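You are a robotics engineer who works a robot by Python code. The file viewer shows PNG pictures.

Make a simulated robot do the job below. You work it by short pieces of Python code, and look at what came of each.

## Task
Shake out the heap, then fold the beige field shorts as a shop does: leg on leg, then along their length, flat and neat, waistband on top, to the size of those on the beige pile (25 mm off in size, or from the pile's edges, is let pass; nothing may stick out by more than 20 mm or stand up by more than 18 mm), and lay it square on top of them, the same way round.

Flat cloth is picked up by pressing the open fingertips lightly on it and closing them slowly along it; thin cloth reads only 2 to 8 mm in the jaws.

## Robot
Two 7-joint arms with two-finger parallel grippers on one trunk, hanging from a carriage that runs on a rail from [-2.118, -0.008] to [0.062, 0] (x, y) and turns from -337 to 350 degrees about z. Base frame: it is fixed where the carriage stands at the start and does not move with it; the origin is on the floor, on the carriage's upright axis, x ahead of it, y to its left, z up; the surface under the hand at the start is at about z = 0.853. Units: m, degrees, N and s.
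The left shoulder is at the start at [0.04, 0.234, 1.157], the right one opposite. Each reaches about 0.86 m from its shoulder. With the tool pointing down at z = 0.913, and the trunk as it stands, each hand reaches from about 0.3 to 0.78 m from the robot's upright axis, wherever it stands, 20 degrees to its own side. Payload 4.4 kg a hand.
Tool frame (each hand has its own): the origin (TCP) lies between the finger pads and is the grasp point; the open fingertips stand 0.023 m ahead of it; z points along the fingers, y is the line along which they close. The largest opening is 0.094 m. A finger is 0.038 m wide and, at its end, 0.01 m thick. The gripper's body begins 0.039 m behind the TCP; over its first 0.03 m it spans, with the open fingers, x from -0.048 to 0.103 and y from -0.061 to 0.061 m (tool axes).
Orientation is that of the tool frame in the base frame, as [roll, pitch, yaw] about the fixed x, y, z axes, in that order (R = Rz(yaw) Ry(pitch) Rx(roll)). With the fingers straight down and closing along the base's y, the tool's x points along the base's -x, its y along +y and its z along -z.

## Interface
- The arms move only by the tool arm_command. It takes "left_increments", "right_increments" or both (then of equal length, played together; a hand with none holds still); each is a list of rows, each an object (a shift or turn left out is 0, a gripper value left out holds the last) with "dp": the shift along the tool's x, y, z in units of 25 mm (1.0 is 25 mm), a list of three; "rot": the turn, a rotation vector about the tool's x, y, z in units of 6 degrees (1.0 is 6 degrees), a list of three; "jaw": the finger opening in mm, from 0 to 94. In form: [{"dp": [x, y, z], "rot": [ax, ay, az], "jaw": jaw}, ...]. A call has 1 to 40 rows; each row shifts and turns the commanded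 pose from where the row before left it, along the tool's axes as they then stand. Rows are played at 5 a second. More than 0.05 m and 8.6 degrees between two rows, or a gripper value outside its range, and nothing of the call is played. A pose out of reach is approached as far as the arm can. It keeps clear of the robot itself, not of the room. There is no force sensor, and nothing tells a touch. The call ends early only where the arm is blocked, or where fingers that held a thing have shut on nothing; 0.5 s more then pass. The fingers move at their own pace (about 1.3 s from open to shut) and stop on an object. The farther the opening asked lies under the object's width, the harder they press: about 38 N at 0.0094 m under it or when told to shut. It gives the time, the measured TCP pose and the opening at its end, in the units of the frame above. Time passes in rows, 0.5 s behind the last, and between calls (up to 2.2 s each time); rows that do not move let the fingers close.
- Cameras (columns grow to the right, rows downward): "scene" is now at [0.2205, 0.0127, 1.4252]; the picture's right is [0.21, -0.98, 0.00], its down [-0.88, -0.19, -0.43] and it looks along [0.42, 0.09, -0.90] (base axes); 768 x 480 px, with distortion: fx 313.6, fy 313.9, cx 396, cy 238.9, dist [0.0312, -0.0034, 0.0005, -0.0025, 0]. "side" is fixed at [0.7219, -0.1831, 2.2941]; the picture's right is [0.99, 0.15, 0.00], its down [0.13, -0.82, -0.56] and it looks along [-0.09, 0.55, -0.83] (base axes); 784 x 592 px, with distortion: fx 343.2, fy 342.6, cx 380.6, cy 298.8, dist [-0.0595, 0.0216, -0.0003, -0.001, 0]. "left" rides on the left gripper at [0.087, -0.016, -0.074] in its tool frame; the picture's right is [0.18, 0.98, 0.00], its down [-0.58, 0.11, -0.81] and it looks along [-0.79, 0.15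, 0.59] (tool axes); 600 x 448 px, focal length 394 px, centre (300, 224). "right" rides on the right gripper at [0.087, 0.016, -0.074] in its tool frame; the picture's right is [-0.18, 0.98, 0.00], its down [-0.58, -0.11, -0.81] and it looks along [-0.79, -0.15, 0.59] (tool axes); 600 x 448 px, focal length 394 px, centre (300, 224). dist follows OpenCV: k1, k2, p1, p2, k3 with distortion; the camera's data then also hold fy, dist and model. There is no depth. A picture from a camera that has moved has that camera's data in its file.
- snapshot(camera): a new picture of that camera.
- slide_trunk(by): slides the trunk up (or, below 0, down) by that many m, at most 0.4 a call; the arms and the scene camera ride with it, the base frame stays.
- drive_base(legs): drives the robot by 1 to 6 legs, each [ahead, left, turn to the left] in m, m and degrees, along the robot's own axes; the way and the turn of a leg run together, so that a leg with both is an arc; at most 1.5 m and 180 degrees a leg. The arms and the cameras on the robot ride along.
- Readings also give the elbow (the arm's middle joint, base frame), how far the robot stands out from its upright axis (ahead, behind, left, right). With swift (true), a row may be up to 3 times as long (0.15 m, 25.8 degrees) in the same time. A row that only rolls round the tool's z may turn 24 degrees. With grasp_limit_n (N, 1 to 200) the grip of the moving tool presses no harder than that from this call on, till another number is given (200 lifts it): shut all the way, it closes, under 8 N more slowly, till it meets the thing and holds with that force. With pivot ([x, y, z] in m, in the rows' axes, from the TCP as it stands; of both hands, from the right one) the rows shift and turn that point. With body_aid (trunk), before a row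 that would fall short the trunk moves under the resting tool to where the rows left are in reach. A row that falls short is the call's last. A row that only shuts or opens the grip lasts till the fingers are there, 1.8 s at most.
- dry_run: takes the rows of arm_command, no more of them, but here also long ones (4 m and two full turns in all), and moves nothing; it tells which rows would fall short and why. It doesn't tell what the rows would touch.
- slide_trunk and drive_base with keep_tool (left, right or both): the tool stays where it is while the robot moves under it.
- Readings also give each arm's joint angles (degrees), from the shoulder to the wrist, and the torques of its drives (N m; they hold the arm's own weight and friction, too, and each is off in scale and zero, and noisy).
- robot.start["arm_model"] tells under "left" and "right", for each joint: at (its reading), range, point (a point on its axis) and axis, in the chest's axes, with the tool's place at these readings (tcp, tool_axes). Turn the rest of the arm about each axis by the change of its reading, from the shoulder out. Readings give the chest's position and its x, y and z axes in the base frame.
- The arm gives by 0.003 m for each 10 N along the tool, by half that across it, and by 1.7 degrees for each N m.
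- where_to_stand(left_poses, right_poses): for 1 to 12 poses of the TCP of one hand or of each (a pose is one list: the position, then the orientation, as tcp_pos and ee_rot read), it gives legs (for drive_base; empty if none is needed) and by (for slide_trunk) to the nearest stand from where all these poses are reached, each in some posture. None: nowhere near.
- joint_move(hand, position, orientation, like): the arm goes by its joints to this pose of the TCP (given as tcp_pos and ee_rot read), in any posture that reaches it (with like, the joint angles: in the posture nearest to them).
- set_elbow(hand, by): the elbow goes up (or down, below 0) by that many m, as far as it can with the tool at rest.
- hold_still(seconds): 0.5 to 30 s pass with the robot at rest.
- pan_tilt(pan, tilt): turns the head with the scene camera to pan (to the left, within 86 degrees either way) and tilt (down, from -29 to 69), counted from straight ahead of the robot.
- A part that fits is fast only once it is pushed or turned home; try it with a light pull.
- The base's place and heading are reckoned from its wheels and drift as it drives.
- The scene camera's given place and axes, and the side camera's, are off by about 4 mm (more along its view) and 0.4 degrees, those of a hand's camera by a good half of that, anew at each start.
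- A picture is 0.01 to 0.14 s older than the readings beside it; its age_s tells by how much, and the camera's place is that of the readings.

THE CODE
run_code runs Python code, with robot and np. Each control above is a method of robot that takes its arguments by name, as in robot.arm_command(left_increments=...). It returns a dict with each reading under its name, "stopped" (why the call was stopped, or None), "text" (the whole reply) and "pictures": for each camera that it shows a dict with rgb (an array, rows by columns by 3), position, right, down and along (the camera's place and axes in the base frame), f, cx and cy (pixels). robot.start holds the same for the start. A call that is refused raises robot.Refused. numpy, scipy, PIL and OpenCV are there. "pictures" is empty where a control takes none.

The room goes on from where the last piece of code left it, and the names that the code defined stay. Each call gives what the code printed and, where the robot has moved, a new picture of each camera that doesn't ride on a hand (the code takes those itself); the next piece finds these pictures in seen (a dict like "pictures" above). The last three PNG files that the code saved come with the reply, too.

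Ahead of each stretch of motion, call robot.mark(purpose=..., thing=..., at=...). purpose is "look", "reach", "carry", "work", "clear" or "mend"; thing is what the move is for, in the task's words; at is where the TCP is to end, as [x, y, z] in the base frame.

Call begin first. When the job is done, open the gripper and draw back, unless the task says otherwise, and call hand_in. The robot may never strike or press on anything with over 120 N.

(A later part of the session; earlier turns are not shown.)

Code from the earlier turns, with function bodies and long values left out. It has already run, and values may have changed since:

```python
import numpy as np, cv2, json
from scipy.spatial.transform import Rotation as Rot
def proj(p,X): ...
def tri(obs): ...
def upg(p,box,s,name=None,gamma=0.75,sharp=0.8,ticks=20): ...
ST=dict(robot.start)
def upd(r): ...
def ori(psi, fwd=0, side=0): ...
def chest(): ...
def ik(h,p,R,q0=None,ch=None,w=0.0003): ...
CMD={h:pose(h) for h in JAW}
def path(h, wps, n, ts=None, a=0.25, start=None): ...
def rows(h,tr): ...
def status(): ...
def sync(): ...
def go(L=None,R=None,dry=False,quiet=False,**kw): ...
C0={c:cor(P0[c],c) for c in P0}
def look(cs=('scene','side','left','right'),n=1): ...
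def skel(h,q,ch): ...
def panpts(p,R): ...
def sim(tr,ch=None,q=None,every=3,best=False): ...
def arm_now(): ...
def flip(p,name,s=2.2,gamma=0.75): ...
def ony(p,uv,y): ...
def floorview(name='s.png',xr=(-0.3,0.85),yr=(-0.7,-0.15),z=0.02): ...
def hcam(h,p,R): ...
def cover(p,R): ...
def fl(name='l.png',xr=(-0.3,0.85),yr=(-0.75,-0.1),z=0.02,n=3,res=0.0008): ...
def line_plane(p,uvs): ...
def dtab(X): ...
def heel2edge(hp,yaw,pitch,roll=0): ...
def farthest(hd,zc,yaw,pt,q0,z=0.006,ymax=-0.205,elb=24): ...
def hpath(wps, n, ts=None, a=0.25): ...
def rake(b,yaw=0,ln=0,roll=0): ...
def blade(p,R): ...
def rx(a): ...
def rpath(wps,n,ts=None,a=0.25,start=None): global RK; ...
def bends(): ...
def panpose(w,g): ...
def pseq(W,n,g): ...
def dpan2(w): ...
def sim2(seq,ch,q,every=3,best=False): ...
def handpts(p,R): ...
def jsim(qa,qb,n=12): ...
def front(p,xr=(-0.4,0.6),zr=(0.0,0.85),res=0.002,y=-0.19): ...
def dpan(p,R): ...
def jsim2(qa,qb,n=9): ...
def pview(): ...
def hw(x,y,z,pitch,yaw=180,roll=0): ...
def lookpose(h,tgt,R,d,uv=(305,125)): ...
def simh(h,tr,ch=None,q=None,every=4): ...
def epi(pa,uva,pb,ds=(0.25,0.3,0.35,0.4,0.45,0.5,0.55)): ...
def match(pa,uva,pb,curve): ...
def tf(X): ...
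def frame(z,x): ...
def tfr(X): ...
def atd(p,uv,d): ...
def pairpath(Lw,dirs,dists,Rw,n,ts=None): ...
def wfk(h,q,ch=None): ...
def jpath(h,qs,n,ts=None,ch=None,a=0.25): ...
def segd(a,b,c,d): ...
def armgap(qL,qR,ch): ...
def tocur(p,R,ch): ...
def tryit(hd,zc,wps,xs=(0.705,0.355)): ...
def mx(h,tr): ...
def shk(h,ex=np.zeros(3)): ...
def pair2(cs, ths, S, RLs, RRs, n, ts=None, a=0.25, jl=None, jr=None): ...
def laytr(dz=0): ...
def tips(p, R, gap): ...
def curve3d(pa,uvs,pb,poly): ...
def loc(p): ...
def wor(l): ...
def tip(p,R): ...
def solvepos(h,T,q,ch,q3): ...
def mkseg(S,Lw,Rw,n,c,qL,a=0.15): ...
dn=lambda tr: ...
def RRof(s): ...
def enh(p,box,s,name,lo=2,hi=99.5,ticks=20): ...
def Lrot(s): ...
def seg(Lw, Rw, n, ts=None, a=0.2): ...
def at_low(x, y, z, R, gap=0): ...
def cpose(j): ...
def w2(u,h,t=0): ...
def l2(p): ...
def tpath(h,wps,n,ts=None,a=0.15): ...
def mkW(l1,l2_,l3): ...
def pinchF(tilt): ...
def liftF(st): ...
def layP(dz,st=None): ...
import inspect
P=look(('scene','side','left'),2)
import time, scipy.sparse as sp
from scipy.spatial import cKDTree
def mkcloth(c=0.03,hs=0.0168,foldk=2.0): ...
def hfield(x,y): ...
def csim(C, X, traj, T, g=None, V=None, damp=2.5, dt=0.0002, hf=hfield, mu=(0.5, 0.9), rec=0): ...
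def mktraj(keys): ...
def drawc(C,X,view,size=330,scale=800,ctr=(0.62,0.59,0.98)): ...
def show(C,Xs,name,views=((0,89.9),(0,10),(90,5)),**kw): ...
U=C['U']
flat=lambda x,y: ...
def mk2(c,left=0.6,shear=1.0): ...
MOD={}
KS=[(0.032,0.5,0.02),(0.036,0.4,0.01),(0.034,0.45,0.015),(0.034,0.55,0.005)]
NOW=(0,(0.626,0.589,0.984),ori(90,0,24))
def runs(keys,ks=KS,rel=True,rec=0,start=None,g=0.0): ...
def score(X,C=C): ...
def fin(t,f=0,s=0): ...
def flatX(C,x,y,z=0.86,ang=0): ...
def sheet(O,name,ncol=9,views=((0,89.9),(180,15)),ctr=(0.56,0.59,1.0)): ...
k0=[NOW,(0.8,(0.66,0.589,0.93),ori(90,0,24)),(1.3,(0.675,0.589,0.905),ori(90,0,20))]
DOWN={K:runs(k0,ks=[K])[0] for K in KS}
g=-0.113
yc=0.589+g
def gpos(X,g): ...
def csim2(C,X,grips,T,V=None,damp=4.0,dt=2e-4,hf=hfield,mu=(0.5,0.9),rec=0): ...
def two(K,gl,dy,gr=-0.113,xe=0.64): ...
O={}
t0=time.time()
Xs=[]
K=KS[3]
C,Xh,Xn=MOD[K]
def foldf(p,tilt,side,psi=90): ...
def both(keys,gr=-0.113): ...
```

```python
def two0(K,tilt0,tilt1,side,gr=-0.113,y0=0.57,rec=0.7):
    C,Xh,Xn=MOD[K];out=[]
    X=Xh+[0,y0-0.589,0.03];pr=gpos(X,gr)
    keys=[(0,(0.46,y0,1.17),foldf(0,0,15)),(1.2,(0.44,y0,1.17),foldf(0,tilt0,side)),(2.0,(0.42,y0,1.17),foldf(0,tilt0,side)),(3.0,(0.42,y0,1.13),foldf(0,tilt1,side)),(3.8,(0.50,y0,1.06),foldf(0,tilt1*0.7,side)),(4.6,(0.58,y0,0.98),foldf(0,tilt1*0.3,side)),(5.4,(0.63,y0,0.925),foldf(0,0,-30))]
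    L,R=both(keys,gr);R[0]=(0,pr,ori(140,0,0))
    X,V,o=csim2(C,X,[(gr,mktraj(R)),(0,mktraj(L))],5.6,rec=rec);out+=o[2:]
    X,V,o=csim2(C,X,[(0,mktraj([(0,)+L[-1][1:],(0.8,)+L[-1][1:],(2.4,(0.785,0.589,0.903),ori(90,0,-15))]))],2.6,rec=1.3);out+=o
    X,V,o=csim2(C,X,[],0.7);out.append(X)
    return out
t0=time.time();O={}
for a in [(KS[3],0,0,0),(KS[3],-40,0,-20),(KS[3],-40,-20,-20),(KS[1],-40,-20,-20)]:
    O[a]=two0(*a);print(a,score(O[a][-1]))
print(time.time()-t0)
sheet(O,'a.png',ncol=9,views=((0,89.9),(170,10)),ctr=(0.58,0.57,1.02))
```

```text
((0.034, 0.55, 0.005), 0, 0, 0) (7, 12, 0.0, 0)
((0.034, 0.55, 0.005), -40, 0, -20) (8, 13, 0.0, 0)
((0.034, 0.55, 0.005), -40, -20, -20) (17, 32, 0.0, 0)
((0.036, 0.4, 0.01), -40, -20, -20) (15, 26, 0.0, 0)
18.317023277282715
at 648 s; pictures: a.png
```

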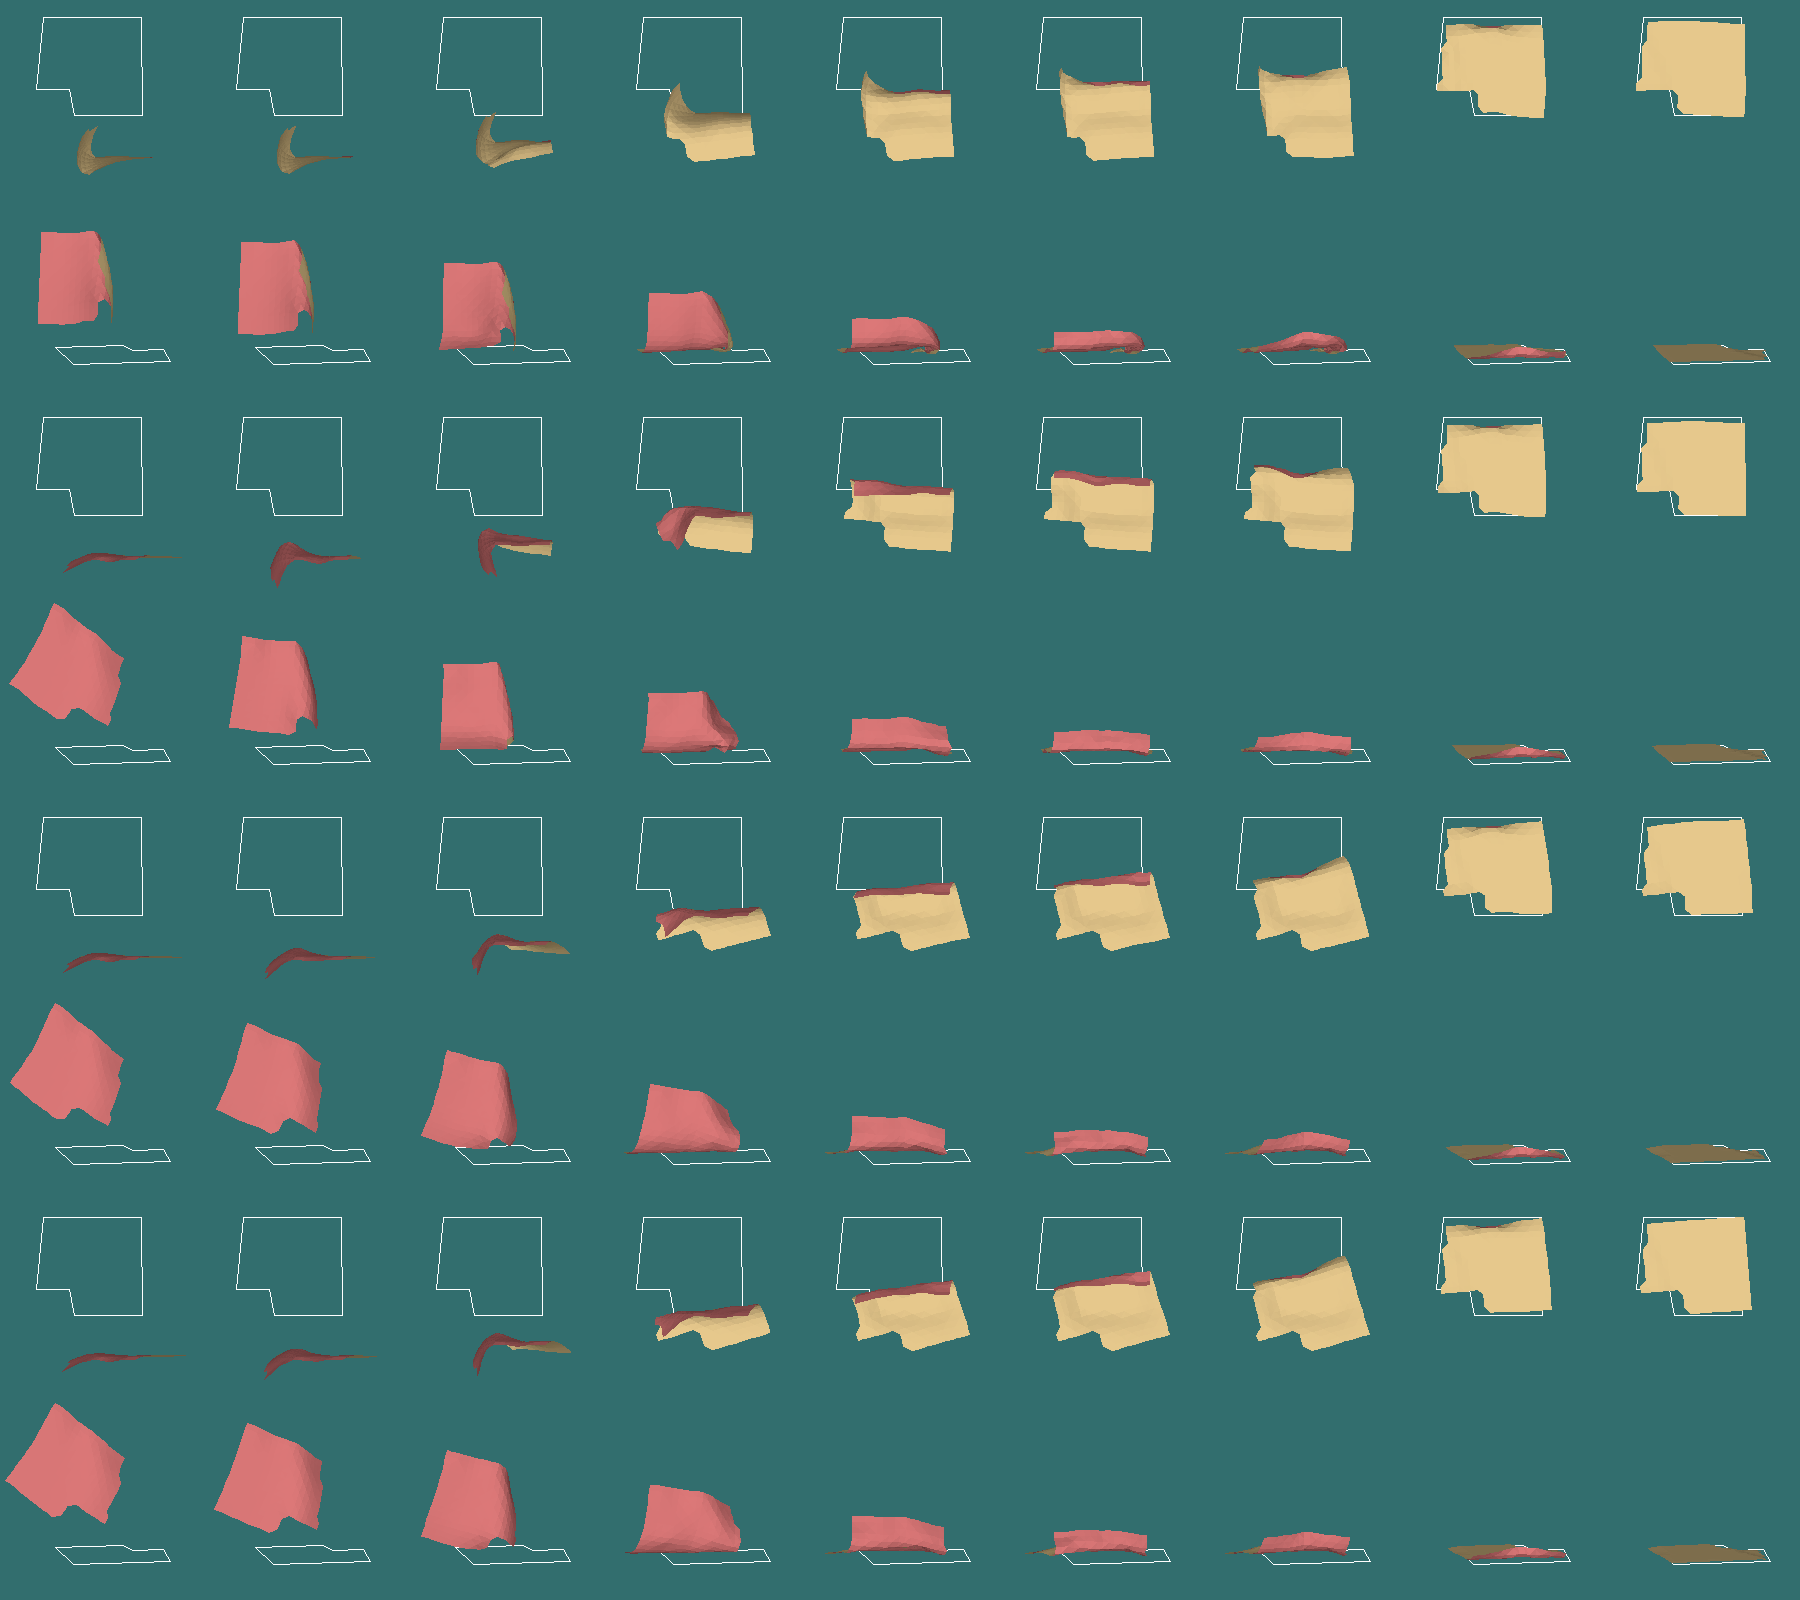

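```python
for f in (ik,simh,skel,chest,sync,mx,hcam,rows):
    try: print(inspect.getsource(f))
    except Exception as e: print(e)
print(ST['text'][-1500:])
upg(P['side'],(150,270,400,480),4,'a.png')
upg(C0['side'],(150,270,400,480),4,'b.png')
```

```text
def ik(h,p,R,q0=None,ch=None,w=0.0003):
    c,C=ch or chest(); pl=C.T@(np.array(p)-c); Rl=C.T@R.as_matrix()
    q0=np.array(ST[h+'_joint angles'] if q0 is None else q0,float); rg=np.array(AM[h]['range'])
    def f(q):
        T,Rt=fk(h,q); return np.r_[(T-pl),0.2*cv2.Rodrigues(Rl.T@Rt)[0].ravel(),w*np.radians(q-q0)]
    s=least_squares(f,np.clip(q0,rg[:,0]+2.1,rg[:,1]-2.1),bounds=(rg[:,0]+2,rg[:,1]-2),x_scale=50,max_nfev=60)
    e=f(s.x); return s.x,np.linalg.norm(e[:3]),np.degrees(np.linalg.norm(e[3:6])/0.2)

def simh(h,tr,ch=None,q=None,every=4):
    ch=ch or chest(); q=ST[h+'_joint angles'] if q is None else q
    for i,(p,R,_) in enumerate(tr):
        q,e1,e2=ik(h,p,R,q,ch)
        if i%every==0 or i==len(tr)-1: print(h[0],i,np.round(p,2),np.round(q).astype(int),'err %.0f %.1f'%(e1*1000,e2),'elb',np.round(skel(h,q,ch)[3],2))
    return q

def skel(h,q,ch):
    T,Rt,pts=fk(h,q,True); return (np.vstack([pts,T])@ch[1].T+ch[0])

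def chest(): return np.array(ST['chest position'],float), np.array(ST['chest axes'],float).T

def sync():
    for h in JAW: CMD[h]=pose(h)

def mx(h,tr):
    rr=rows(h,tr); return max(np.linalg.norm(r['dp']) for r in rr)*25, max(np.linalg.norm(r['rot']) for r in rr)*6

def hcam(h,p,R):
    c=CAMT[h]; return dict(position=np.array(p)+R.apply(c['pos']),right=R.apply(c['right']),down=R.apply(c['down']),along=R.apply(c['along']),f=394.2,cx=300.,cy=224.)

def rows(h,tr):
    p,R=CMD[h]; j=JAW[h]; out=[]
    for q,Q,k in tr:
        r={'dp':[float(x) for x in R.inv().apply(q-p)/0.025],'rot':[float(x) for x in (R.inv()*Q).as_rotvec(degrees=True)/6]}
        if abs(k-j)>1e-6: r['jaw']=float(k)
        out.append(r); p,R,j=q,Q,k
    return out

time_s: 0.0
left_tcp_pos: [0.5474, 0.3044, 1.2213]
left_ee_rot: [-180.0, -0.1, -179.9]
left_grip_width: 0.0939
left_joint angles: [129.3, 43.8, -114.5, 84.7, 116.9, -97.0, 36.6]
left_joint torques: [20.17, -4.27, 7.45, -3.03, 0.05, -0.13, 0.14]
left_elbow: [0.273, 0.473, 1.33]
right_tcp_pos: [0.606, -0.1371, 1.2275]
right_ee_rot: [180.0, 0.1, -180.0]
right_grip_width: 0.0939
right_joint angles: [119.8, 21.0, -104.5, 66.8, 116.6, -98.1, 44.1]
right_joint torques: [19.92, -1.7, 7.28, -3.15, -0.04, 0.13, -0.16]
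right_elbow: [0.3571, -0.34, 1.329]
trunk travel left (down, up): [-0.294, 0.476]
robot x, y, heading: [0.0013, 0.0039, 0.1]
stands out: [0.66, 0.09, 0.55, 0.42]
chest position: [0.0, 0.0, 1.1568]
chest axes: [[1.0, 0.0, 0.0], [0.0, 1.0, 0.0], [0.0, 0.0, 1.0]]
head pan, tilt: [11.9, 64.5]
at 648 s; pictures: a.png, b.png
```

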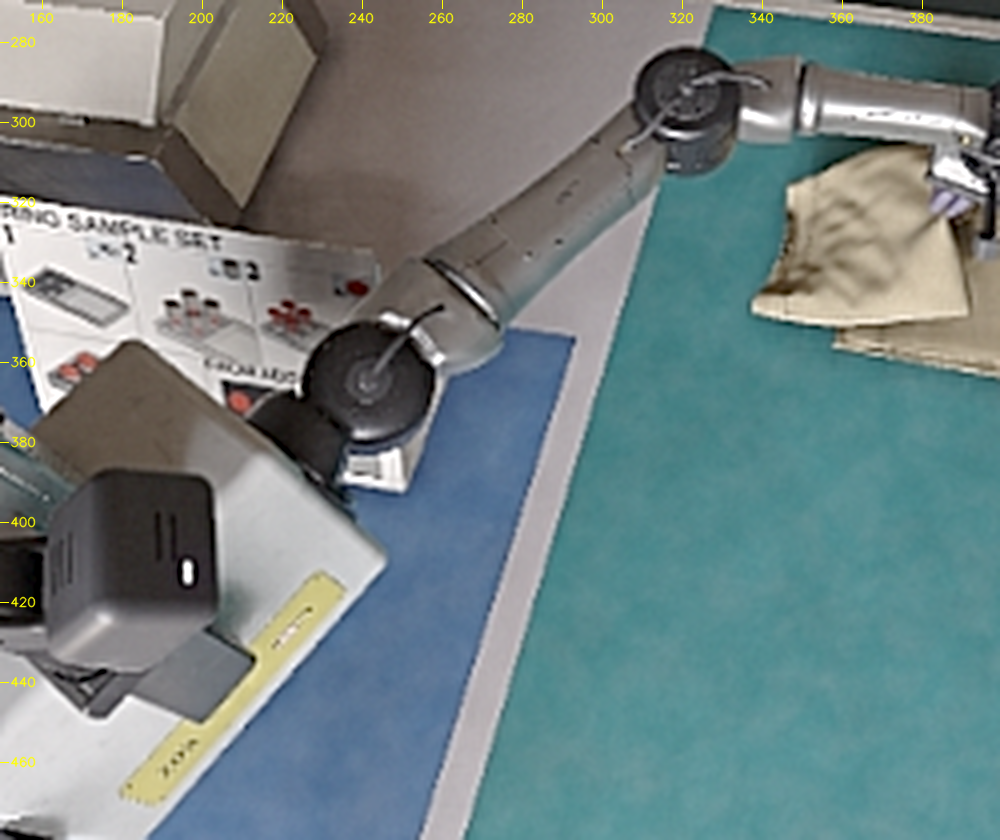

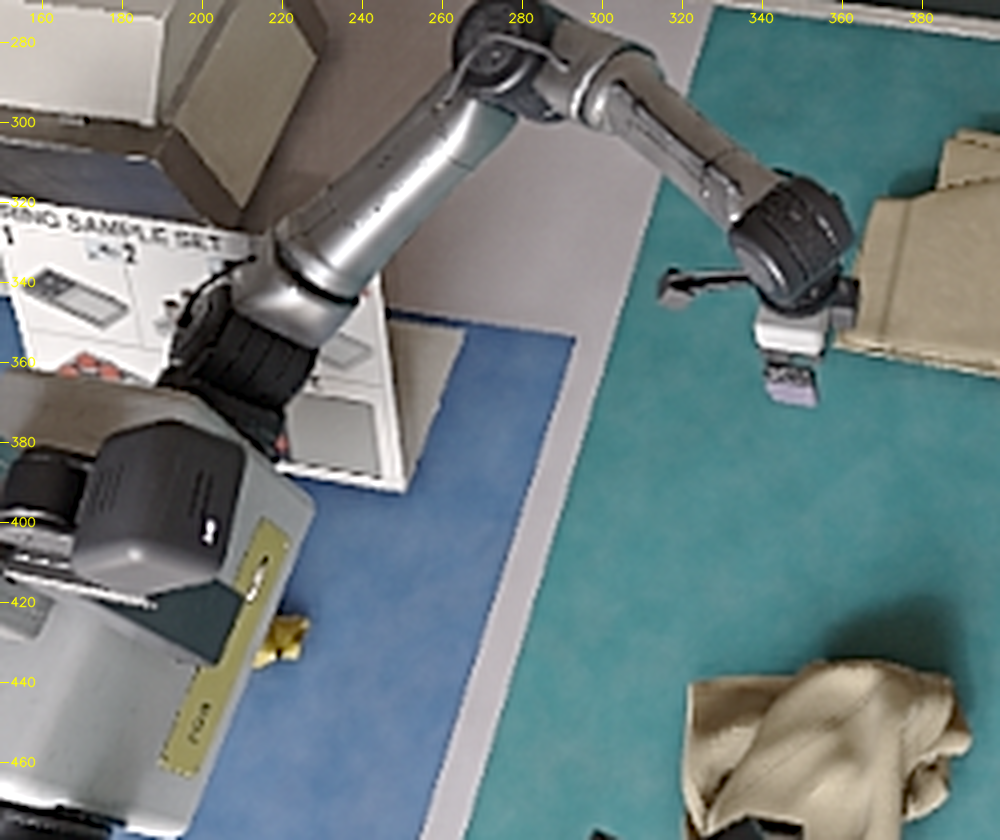

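```python
def chs(th,z=1.2126): return (np.array([0.0589,0.0002,z]),Rot.from_euler('z',th,degrees=True).as_matrix())
def relR(alpha,up):
    a=np.radians(alpha);z=np.array([-np.cos(a),0,np.sin(a)]);x=np.array([-np.sin(a),0,-np.cos(a)])*(1 if up else -1)
    return Rot.from_matrix(np.c_[x,np.cross(z,x),z])
H=np.array([0.43,0.57,1.21])
seq=[(H,foldf(0,0,-20)),(H+[0,0,-0.02],foldf(0,-40,-20)),(H+[0,0,-0.05],foldf(0,-5,-20)),((0.50,0.57,1.08),foldf(0,0,-15)),((0.58,0.57,1.0),foldf(0,0,-15)),((0.63,0.575,0.95),foldf(0,0,-20))]
tr=path('left',[((0.55,0.58,1.13),ori(90,0,8)),(H,foldf(0,0,-20))],12)
q=simh('left',tr)
for th in (-10,5,23): q,e1,e2=ik('left',H,foldf(0,0,-20),q,chs(th));print(th,np.round(q),round(e1*1000),np.round(skel('left',q,chs(th))[3],2))
ch=chs(23)
tr=path('left',seq[1:],24,start=(*seq[0],0));simh('left',tr,ch,q)
Rz=Rot.from_euler('z',47.6,degrees=True);c0=np.array([0.0589,0.0002,0])
pR0=Rz.apply(CMD['right'][0]-c0)+c0;RR0=Rz*CMD['right'][1];print(pR0,np.round(RR0.as_matrix(),2))
off=np.array([0.135,0,0.03])
for up in (1,0):
    print('up',up)
    sr=[(np.array(p)+R.apply(off),R*relR(18,up)) for p,R in seq]
    tr=path('right',[(sr[0][0]+[0,-0.12,0.02],sr[0][1]),sr[0]],20,start=(pR0,RR0,19));q=simh('right',tr,ch)
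    tr=path('right',sr[1:],24,start=(*sr[0],0));simh('right',tr,ch,q)
```

```text
l 0 [0.63 0.59 1.01] [ 65  90 -75  59 -87 104 -96] err 0 0.0 elb [0.38 0.52 1.21]
l 4 [0.57 0.58 1.11] [ 71 108 -70  84 -84 104 -88] err 0 0.0 elb [0.27 0.56 1.25]
l 8 [0.47 0.57 1.19] [ 92 127 -68 106 -85 103 -85] err 0 0.0 elb [0.14 0.57 1.22]
l 11 [0.43 0.57 1.21] [104 132 -65 113 -87 106 -86] err 0 0.0 elb [0.11 0.56 1.17]
-10 [ 85. 115. -62. 112. -82.  91. -81.] 0 [0.07 0.59 1.24]
5 [ 47.  87. -20. 107. -89.  97. -77.] 0 [0.09 0.61 1.22]
23 [ 79.  56. -48.  94. -99. 103. -80.] 0 [0.1  0.59 1.19]
l 0 [0.43 0.57 1.21] [ 78  56 -48  94 -98 103 -80] err 0 0.0 elb [0.1  0.59 1.19]
l 4 [0.43 0.57 1.2 ] [ 74  55 -42  88 -89 103 -79] err 0 0.0 elb [0.1  0.59 1.17]
l 8 [0.43 0.57 1.19] [ 68  54 -36  80 -72 101 -77] err 0 0.0 elb [0.1  0.59 1.15]
l 12 [0.43 0.57 1.17] [ 73  58 -47  92 -91  97 -80] err 0 0.0 elb [0.08 0.6  1.17]
l 16 [0.52 0.57 1.06] [  71   45  -56   80 -109   92  -86] err 0 0.0 elb [0.16 0.57 1.14]
l 20 [0.61 0.57 0.97] [  73   31  -67   52 -108   74  -95] err 0 0.0 elb [0.24 0.51 1.13]
l 23 [0.63 0.57 0.95] [  73   27  -69   43 -107   68 -100] err 0 0.0 elb [0.26 0.49 1.12]
[ 0.45485633 -0.22255456  1.0263    ] [[-0.94 -0.22 -0.28]
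 [-0.31  0.88  0.36]
 [ 0.16  0.42 -0.89]]
up 1
r 0 [ 0.45 -0.22  1.03] [  99   97 -107  136  -71   75 -138] err 0 0.0 elb [ 0.32 -0.55  1.2 ]
r 4 [ 0.45 -0.12  1.1 ] [ 101   84 -100  138  -59   63 -111] err 0 0.0 elb [ 0.4  -0.51  1.22]
r 8 [0.44 0.06 1.17] [103  59 -95 135 -70  35 -60] err 0 0.0 elb [ 0.5  -0.4   1.26]
r 12 [0.44 0.23 1.2 ] [  92   31  -84  124 -126   36   16] err 0 0.0 elb [ 0.56 -0.22  1.23]
r 16 [0.44 0.39 1.19] [  88    7  -84  100 -145   40   36] err 0 0.0 elb [ 0.54 -0.06  1.2 ]
r 19 [0.44 0.43 1.18] [  89    1  -87   91 -145   35   37] err 0 0.0 elb [ 0.52 -0.03  1.21]
r 0 [0.44 0.44 1.18] [  90    1  -86   91 -143   36   36] err 0 0.0 elb [ 0.52 -0.03  1.21]
r 4 [0.44 0.44 1.23] [  96   -4  -81   83 -116   49   14] err 0 0.0 elb [ 0.51 -0.    1.26]
r 8 [0.44 0.45 1.25] [111 -12 -88  64 -84  63  -4] err 0 0.0 elb [0.45 0.03 1.34]
r 12 [0.44 0.43 1.16] [  95    0  -92   89 -131   37   32] err 0 0.0 elb [ 0.52 -0.02  1.25]
r 16 [0.52 0.43 1.03] [  78    2  -95   75 -150   15   37] err 0 0.0 elb [ 0.52 -0.04  1.13]
r 20 [0.62 0.44 0.94] [  76   -6 -109   43 -152  -11   42] err 0 0.0 elb [0.49 0.   1.11]
r 23 [0.64 0.44 0.92] [  72  -12 -109   25 -162  -21   50] err 0 0.0 elb [0.46 0.03 1.09]
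up 0
r 0 [ 0.45 -0.22  1.03] [  99   97 -107  136  -71   75 -139] err 0 0.0 elb [ 0.32 -0.55  1.2 ]
r 4 [ 0.45 -0.13  1.1 ] [ 122   85 -117  142  -72   65 -136] err 7 1.7 elb [ 0.39 -0.52  1.23]
r 8 [0.44 0.04 1.17] [ 132   53 -121  142  -95   36 -120] err 8 1.7 elb [ 0.48 -0.38  1.37]
r 12 [0.44 0.22 1.2 ] [ 111   30 -101  129 -138   40 -111] err 0 0.0 elb [ 0.54 -0.22  1.33]
r 16 [0.44 0.39 1.19] [  96    8  -92  101 -148   35 -132] err 0 0.0 elb [ 0.54 -0.07  1.25]
r 19 [0.44 0.43 1.18] [  95    1  -93   91 -147   32 -133] err 0 0.0 elb [ 0.52 -0.03  1.24]
r 0 [0.44 0.44 1.18] [  95    1  -93   91 -146   32 -135] err 0 0.0 elb [ 0.52 -0.03  1.25]
r 4 [0.44 0.44 1.23] [ 104   -3  -90   83 -111   41 -161] err 0 0.0 elb [ 0.5  -0.01  1.3 ]
r 8 [0.44 0.45 1.25] [ 113  -10  -92   72  -90   58 -170] err 13 7.2 elb [0.46 0.02 1.35]
r 12 [0.44 0.43 1.16] [ 101   -1  -99   89 -132   32 -141] err 0 0.0 elb [ 0.51 -0.02  1.28]
r 16 [0.52 0.43 1.03] [  82    2 -100   75 -161   13 -127] err 0 0.0 elb [ 0.52 -0.04  1.16]
r 20 [0.62 0.44 0.94] [  75   -6 -108   43 -155  -11 -136] err 0 0.0 elb [0.49 0.   1.11]
r 23 [0.64 0.44 0.92] [  72  -13 -112   25 -157  -21 -132] err 0 0.0 elb [0.46 0.03 1.09]
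at 648 s; pictures: none, as the robot has not moved
```

```python
H=np.array([0.43,0.57,1.21])
tr=path('left',[((0.555,0.585,1.125),ori(90,0,8)),(H,foldf(0,0,-20))],13)
print(mx('left',tr))
r=go(L=tr,dry=True)
if 'every row' in r['text']:
    robot.mark(purpose='mend',thing='beige field shorts: lift off the pile, a wing is tucked under',at=H.tolist())
    go(L=tr)
    P=look(('scene','side','left'),2)
    upg(P['scene'],(20,60,420,400),3,'s.png');upg(P['side'],(300,270,460,410),6,'d.png');upg(P['left'],(0,0,600,448),1.5,'l.png',ticks=50)
```

```text
(np.float64(31.969985618748254), np.float64(5.416998131743092))
left 13 rows; max step mm 32.0 deg 5.4
every row is in reach
left [0.4305 0.5696 1.2092] err [ 0.5 -0.4 -0.8] mm 0.4 deg; grip 0.0052 q [89.0, 137.3, -64.3, 112.7, -80.0, 93.1, -87.6] tq [-6.0, 1.35, 8.43, -0.76, 0.09, -0.76, 0.1] elbow [0.077, 0.553, 1.231]
right [ 0.1612 -0.4429  1.0258] err [-0.2 -0.5 -0.5] mm 0.0 deg; grip 0.0192 q [99.1, 96.9, -107.1, 135.5, -71.2, 74.8, -139.2] tq [6.18, -3.42, 7.33, 1.96, 0.41, 0.09, -0.2] elbow [-0.173, -0.564, 1.201]
t 651.3 chest [0.0588, -0.0, 1.2128] [0.0572, -0.0006, -24.7] stopped None
at 654 s; pictures: scene, side, s.png, d.png, l.png
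```

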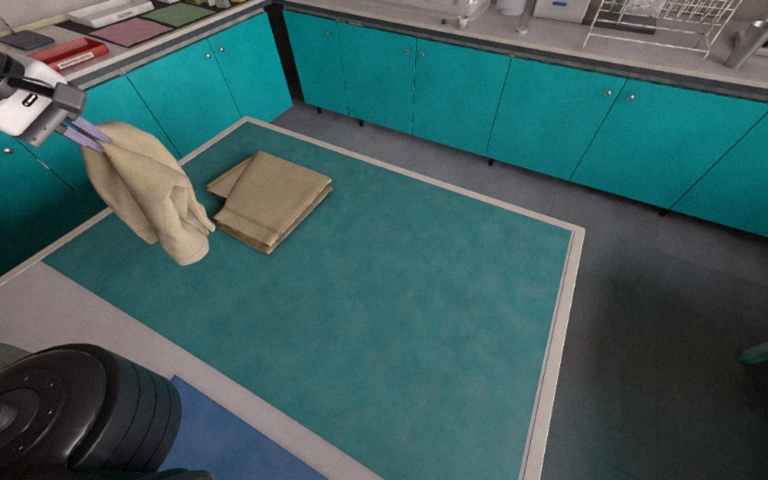

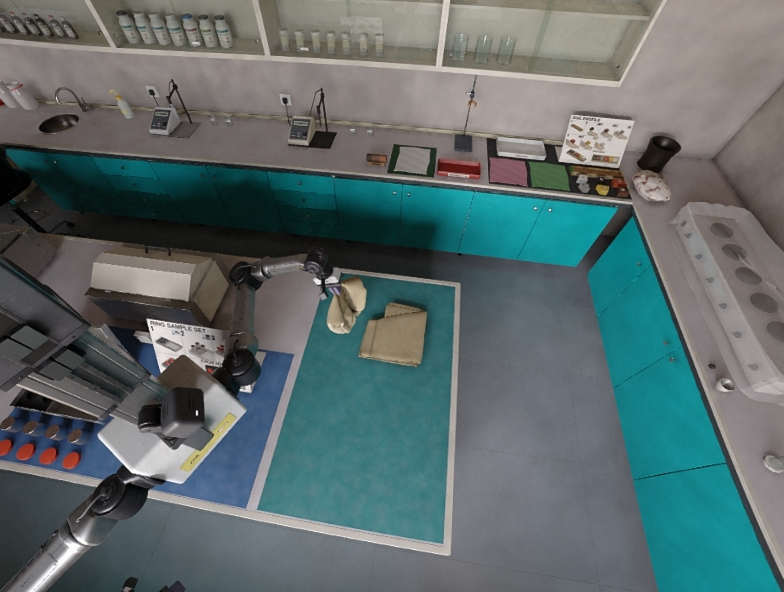

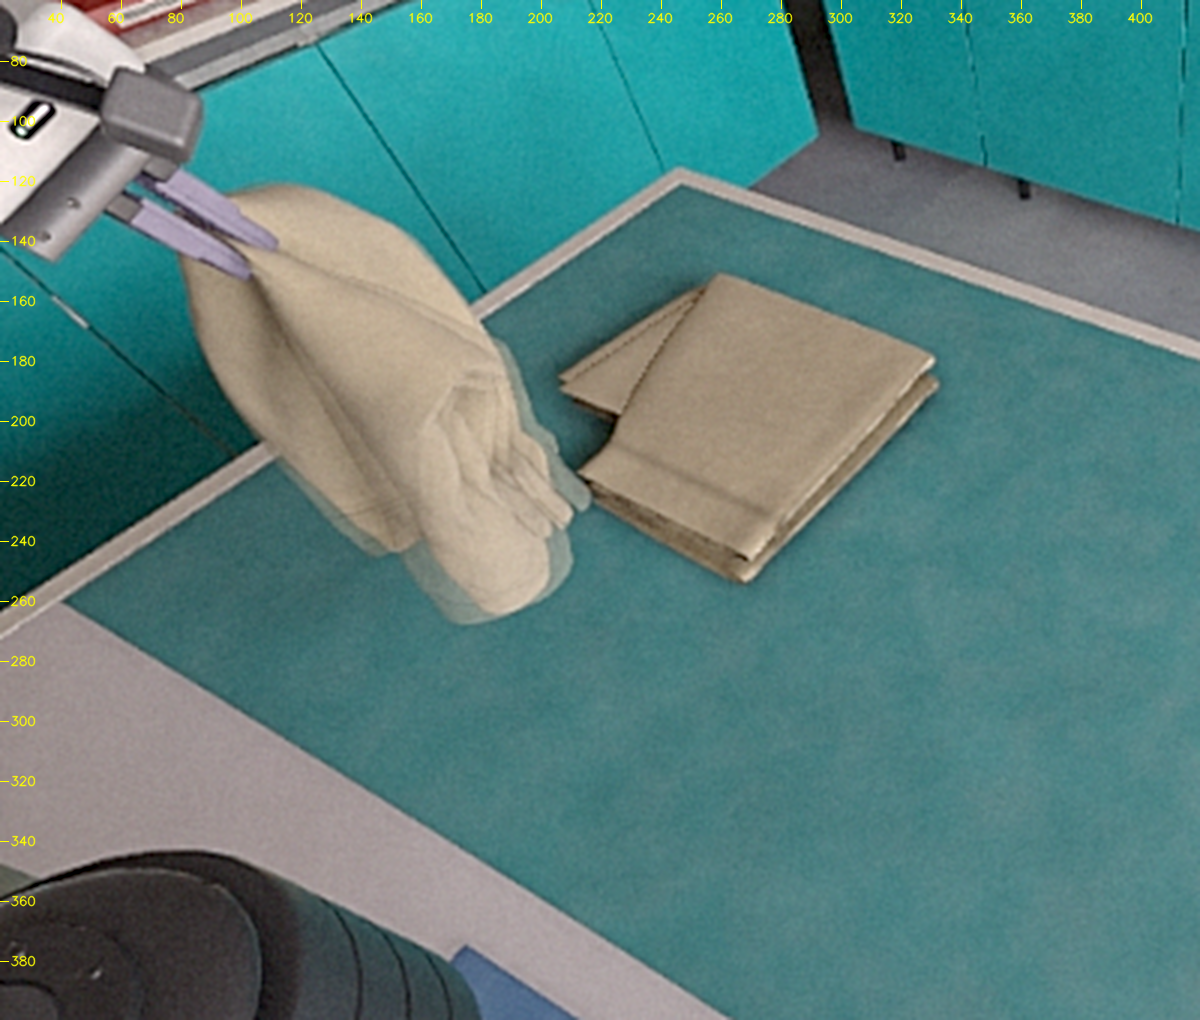

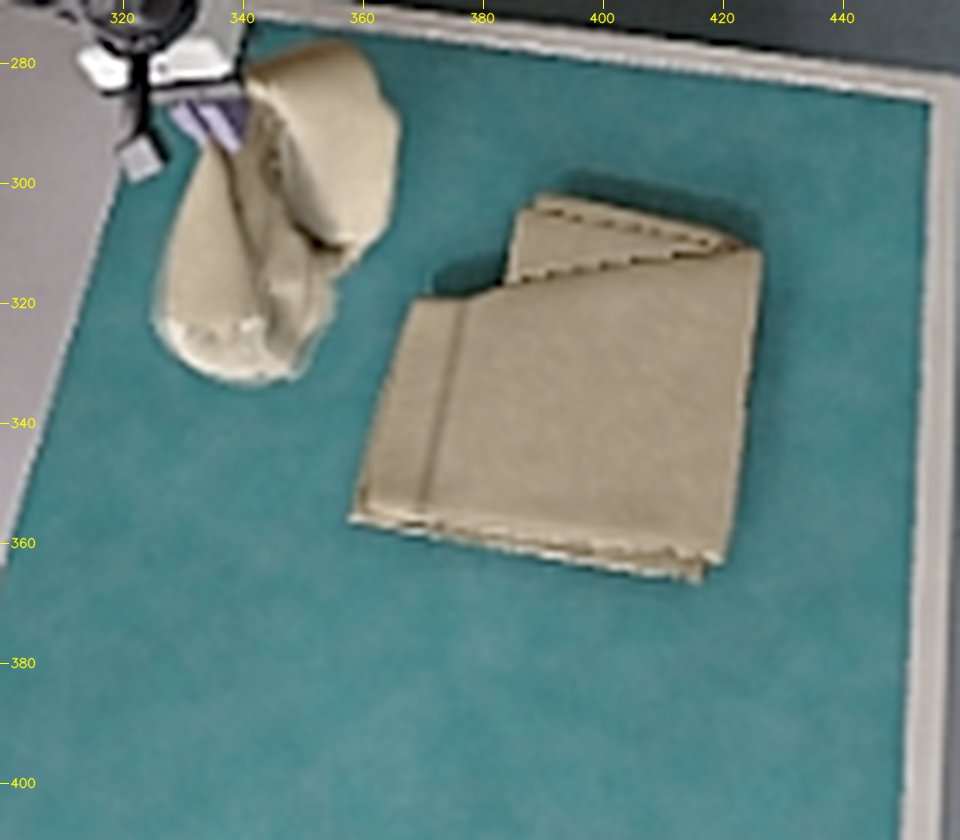

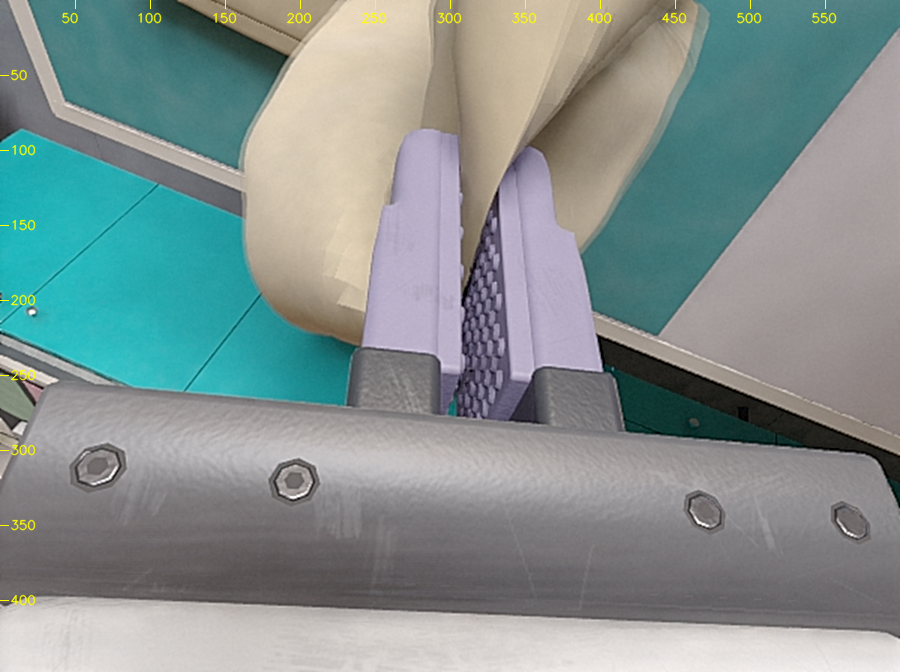

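```python
robot.mark(purpose='reach',thing='beige field shorts: right corner of the fold',at=[0.44,0.43,1.15])
r=upd(robot.drive_base(legs=[[0,0,47.5]],keep_tool='left'));print(r['stopped']);sync();status()
if not r['stopped']:
    upd(robot.pan_tilt(pan=30,tilt=45))
    P=look(('scene','side','left','right'),1)
    upg(P['scene'],(200,60,520,380),3.5,'s.png');upg(P['side'],(300,260,400,360),9,'d.png');upg(P['right'],(0,0,600,448),1.5,'l.png',ticks=50)
```

```text
None
left [0.4288 0.5718 1.2099] err [0. 0. 0.] mm 0.0 deg; grip 0.0052 q [84.4, 58.8, -57.4, 94.2, -94.9, 98.5, -79.7] tq [21.2, 2.31, 8.16, 1.06, 0.02, -0.69, 0.15] elbow [0.086, 0.599, 1.21]
right [ 0.4557 -0.222   1.0258] err [0. 0. 0.] mm 0.0 deg; grip 0.0192 q [98.9, 96.8, -107.3, 135.4, -71.5, 74.6, -139.3] tq [6.37, -3.27, 7.0, 1.96, 0.43, 0.08, -0.16] elbow [0.321, -0.551, 1.203]
t 661.6 chest [0.059, 0.0001, 1.2145] [0.0563, 0.0013, 23.0] stopped None
at 663 s; pictures: scene, side, s.png, d.png, l.png
```

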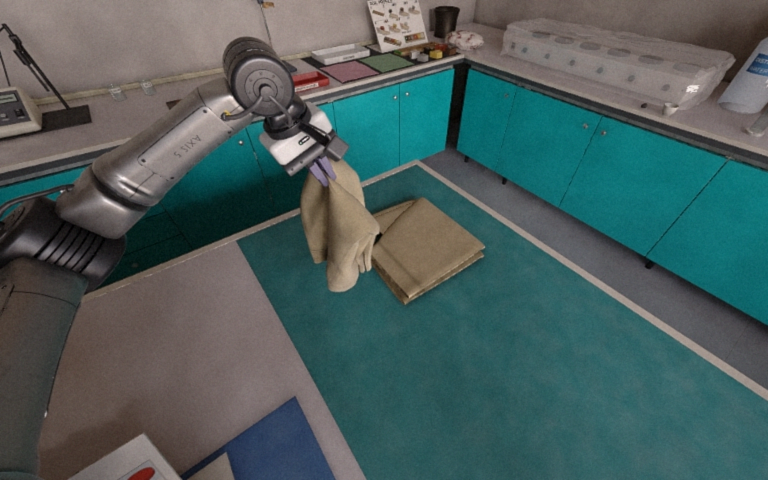

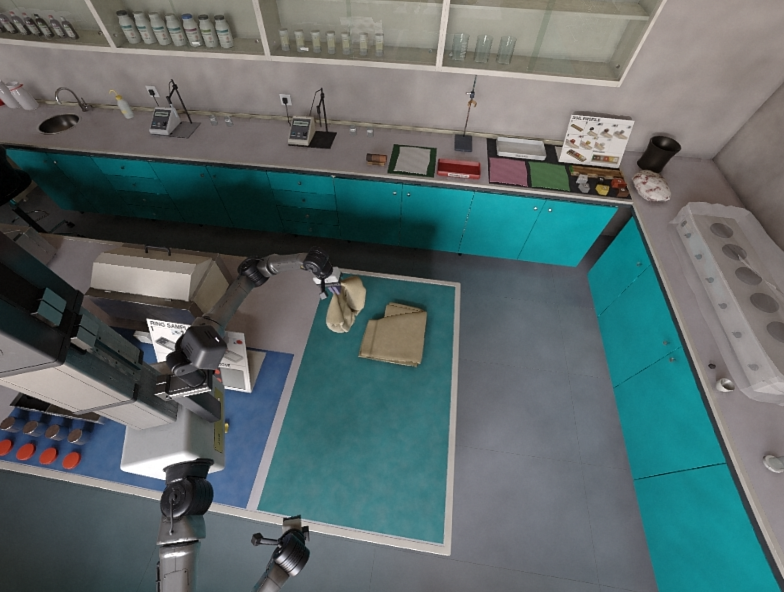

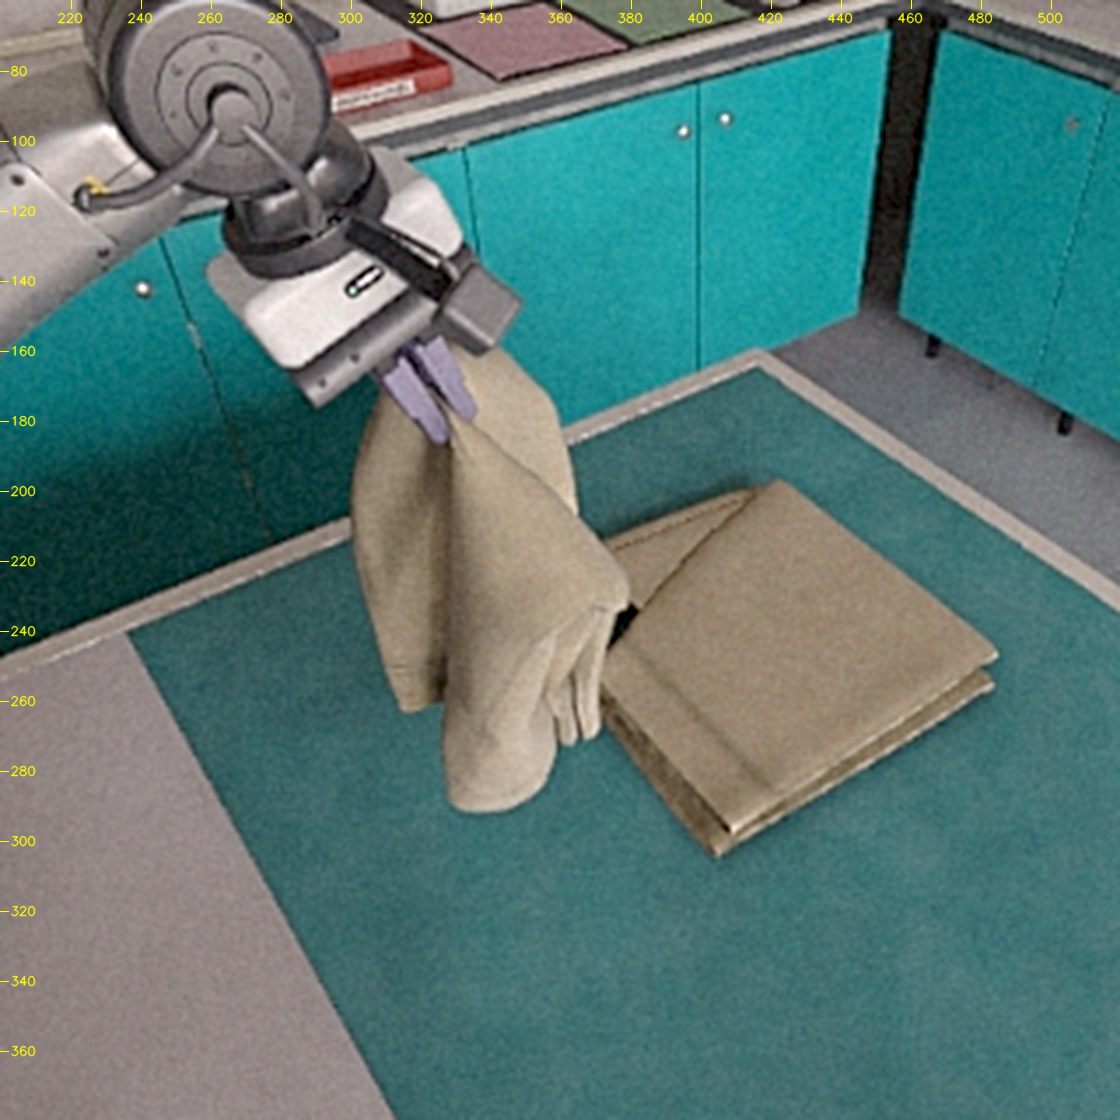

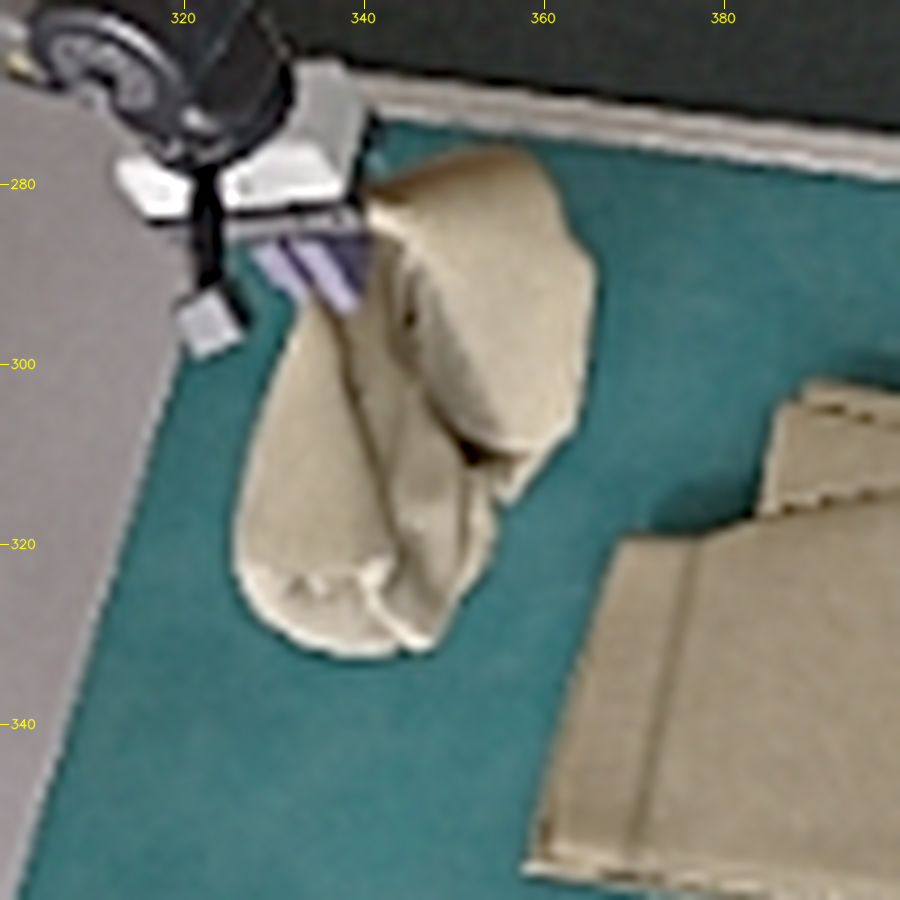

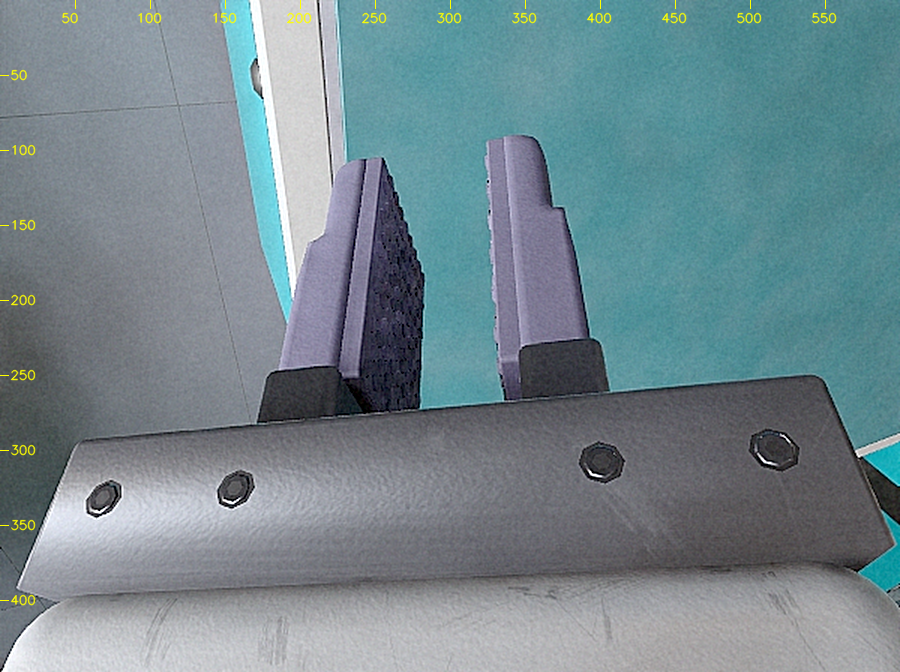

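```python
P=look(('scene','side','left'),3)
enh(P['scene'],(290,150,400,300),7,'s.png',ticks=10);enh(P['side'],(318,270,372,340),14,'d.png',ticks=10)
for a,b in [((375,229),(341.5,322.5)),((355,242),(334,324)),((329,188),(336,294)),((341,291),(347,331))]:
    X,e=tri([(P['scene'],a),(P['side'],b)]);print(np.round(X,3),e,np.round(CMD['left'][1].inv().apply(X-CMD['left'][0]),3))
```

```text
[0.467 0.471 1.122] [array([0.9, 0.8]), array([-0.1, -0.5])] [ 0.101 -0.006  0.095]
[0.432 0.477 1.102] [array([3.3, 2.7]), array([-0.5, -1.8])] [0.095 0.034 0.102]
[0.431 0.562 1.176] [array([-0.7, -0.5]), array([0.2, 0.3])] [0.01  0.009 0.032]
[0.434 0.608 0.804] [array([1.5, 1.4]), array([-0.2, -1.1])] [-0.037  0.132  0.383]
at 663 s; pictures: s.png, d.png
```

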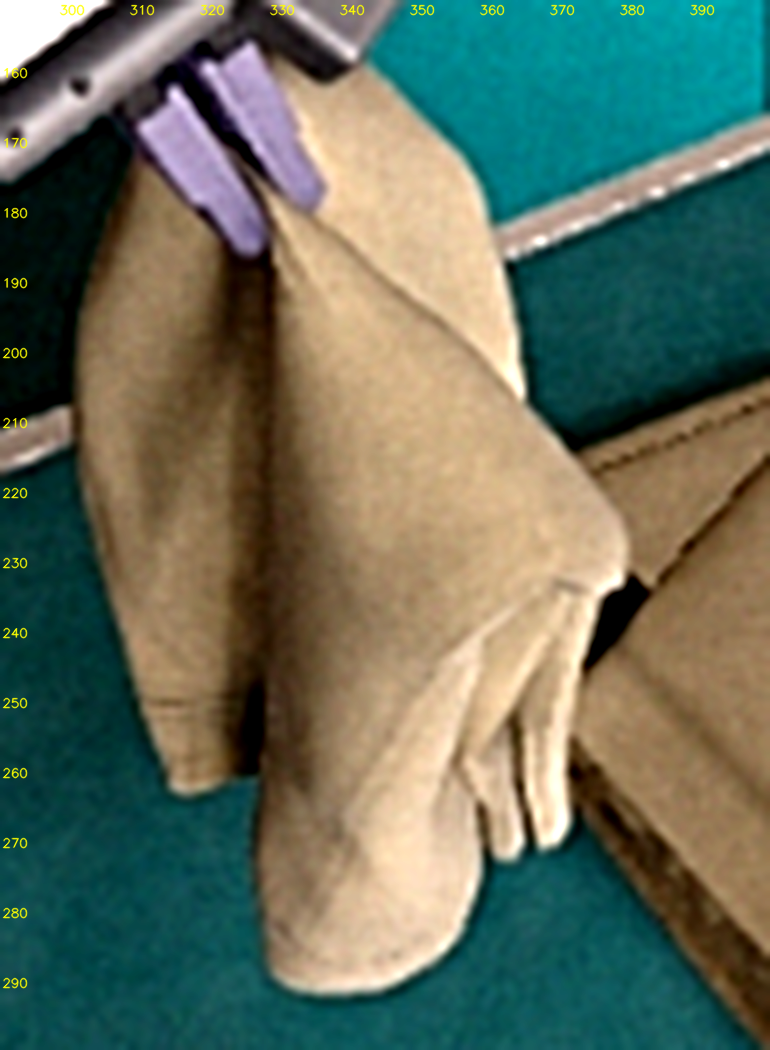

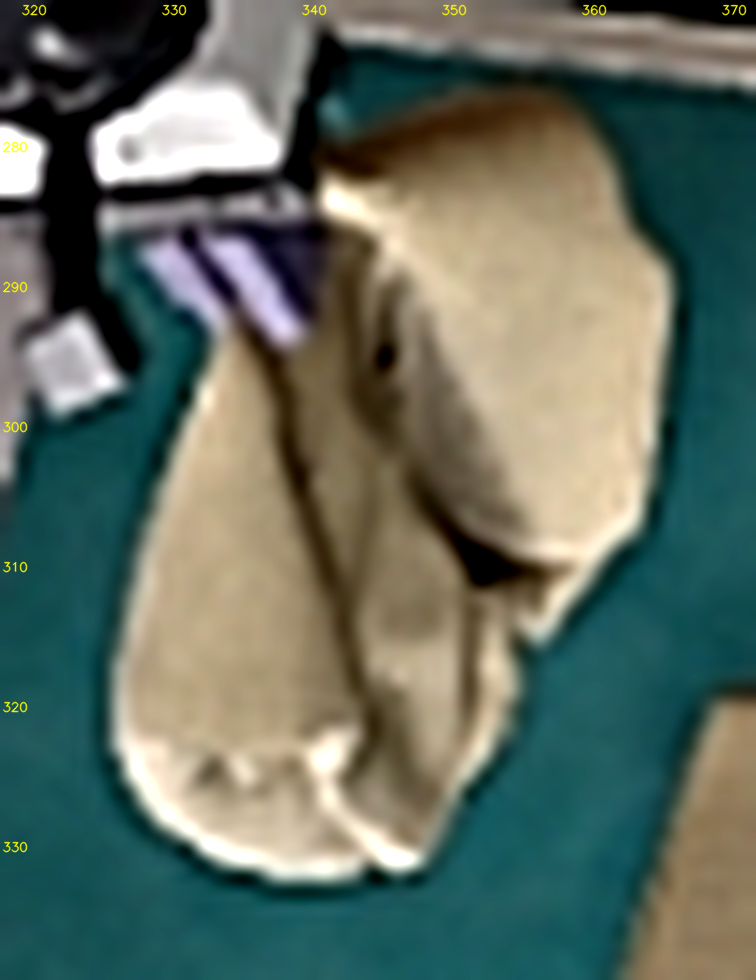

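```python
Cn=np.array([0.462,0.472,1.121])
def sideR(head,down,roll=0):
    h,d=np.radians([head,down]);z=np.array([np.cos(h)*np.cos(d),np.sin(h)*np.cos(d),-np.sin(d)]);x=np.array([np.cos(h)*np.sin(d),np.sin(h)*np.sin(d),np.cos(d)])
    return Rot.from_matrix(np.c_[x,np.cross(z,x),z])*Rot.from_euler('z',roll,degrees=True)
RG=sideR(103,0);dz=RG.apply([0,0,1])
pre=Cn-0.058*dz
tr=path('right',[(pre-0.12*dz+[0,0,0.0],RG,75),(pre,RG,75)],26,ts=[0.78,1.0],a=0.2)
print(mx('right',tr));simh('right',tr,every=5)
print(proj(hcam('right',pre,RG),np.array([Cn,CMD['left'][0]])))
r=go(R=tr,dry=True)
```

```text
(np.float64(36.61901673822408), np.float64(6.346503247389696))
r 0 [ 0.46 -0.22  1.03] [  99   96 -107  135  -71   74 -138] err 0 0.0 elb [ 0.32 -0.55  1.2 ]
r 5 [ 0.48 -0.1   1.06] [  99   77 -106  128  -55   62 -119] err 0 0.0 elb [ 0.43 -0.48  1.22]
r 10 [0.5  0.07 1.1 ] [  90   55  -98  117  -37   42 -100] err 0 0.0 elb [ 0.52 -0.37  1.21]
r 15 [0.5  0.22 1.12] [ 79  36 -88 107 -30  19 -83] err 0 0.0 elb [ 0.55 -0.26  1.16]
r 20 [0.49 0.36 1.12] [ 75  16 -86  91 -22   5 -82] err 0 0.0 elb [ 0.54 -0.13  1.12]
r 25 [0.48 0.42 1.12] [ 76   7 -86  82 -15   5 -89] err 0 0.0 elb [ 0.53 -0.07  1.13]
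[[ 299.9470908    79.29333602]
 [ 228.61316617 -303.25929421]]
right 26 rows; max step mm 36.6 deg 6.3
every row is in reach
at 663 s; pictures: scene, side
```

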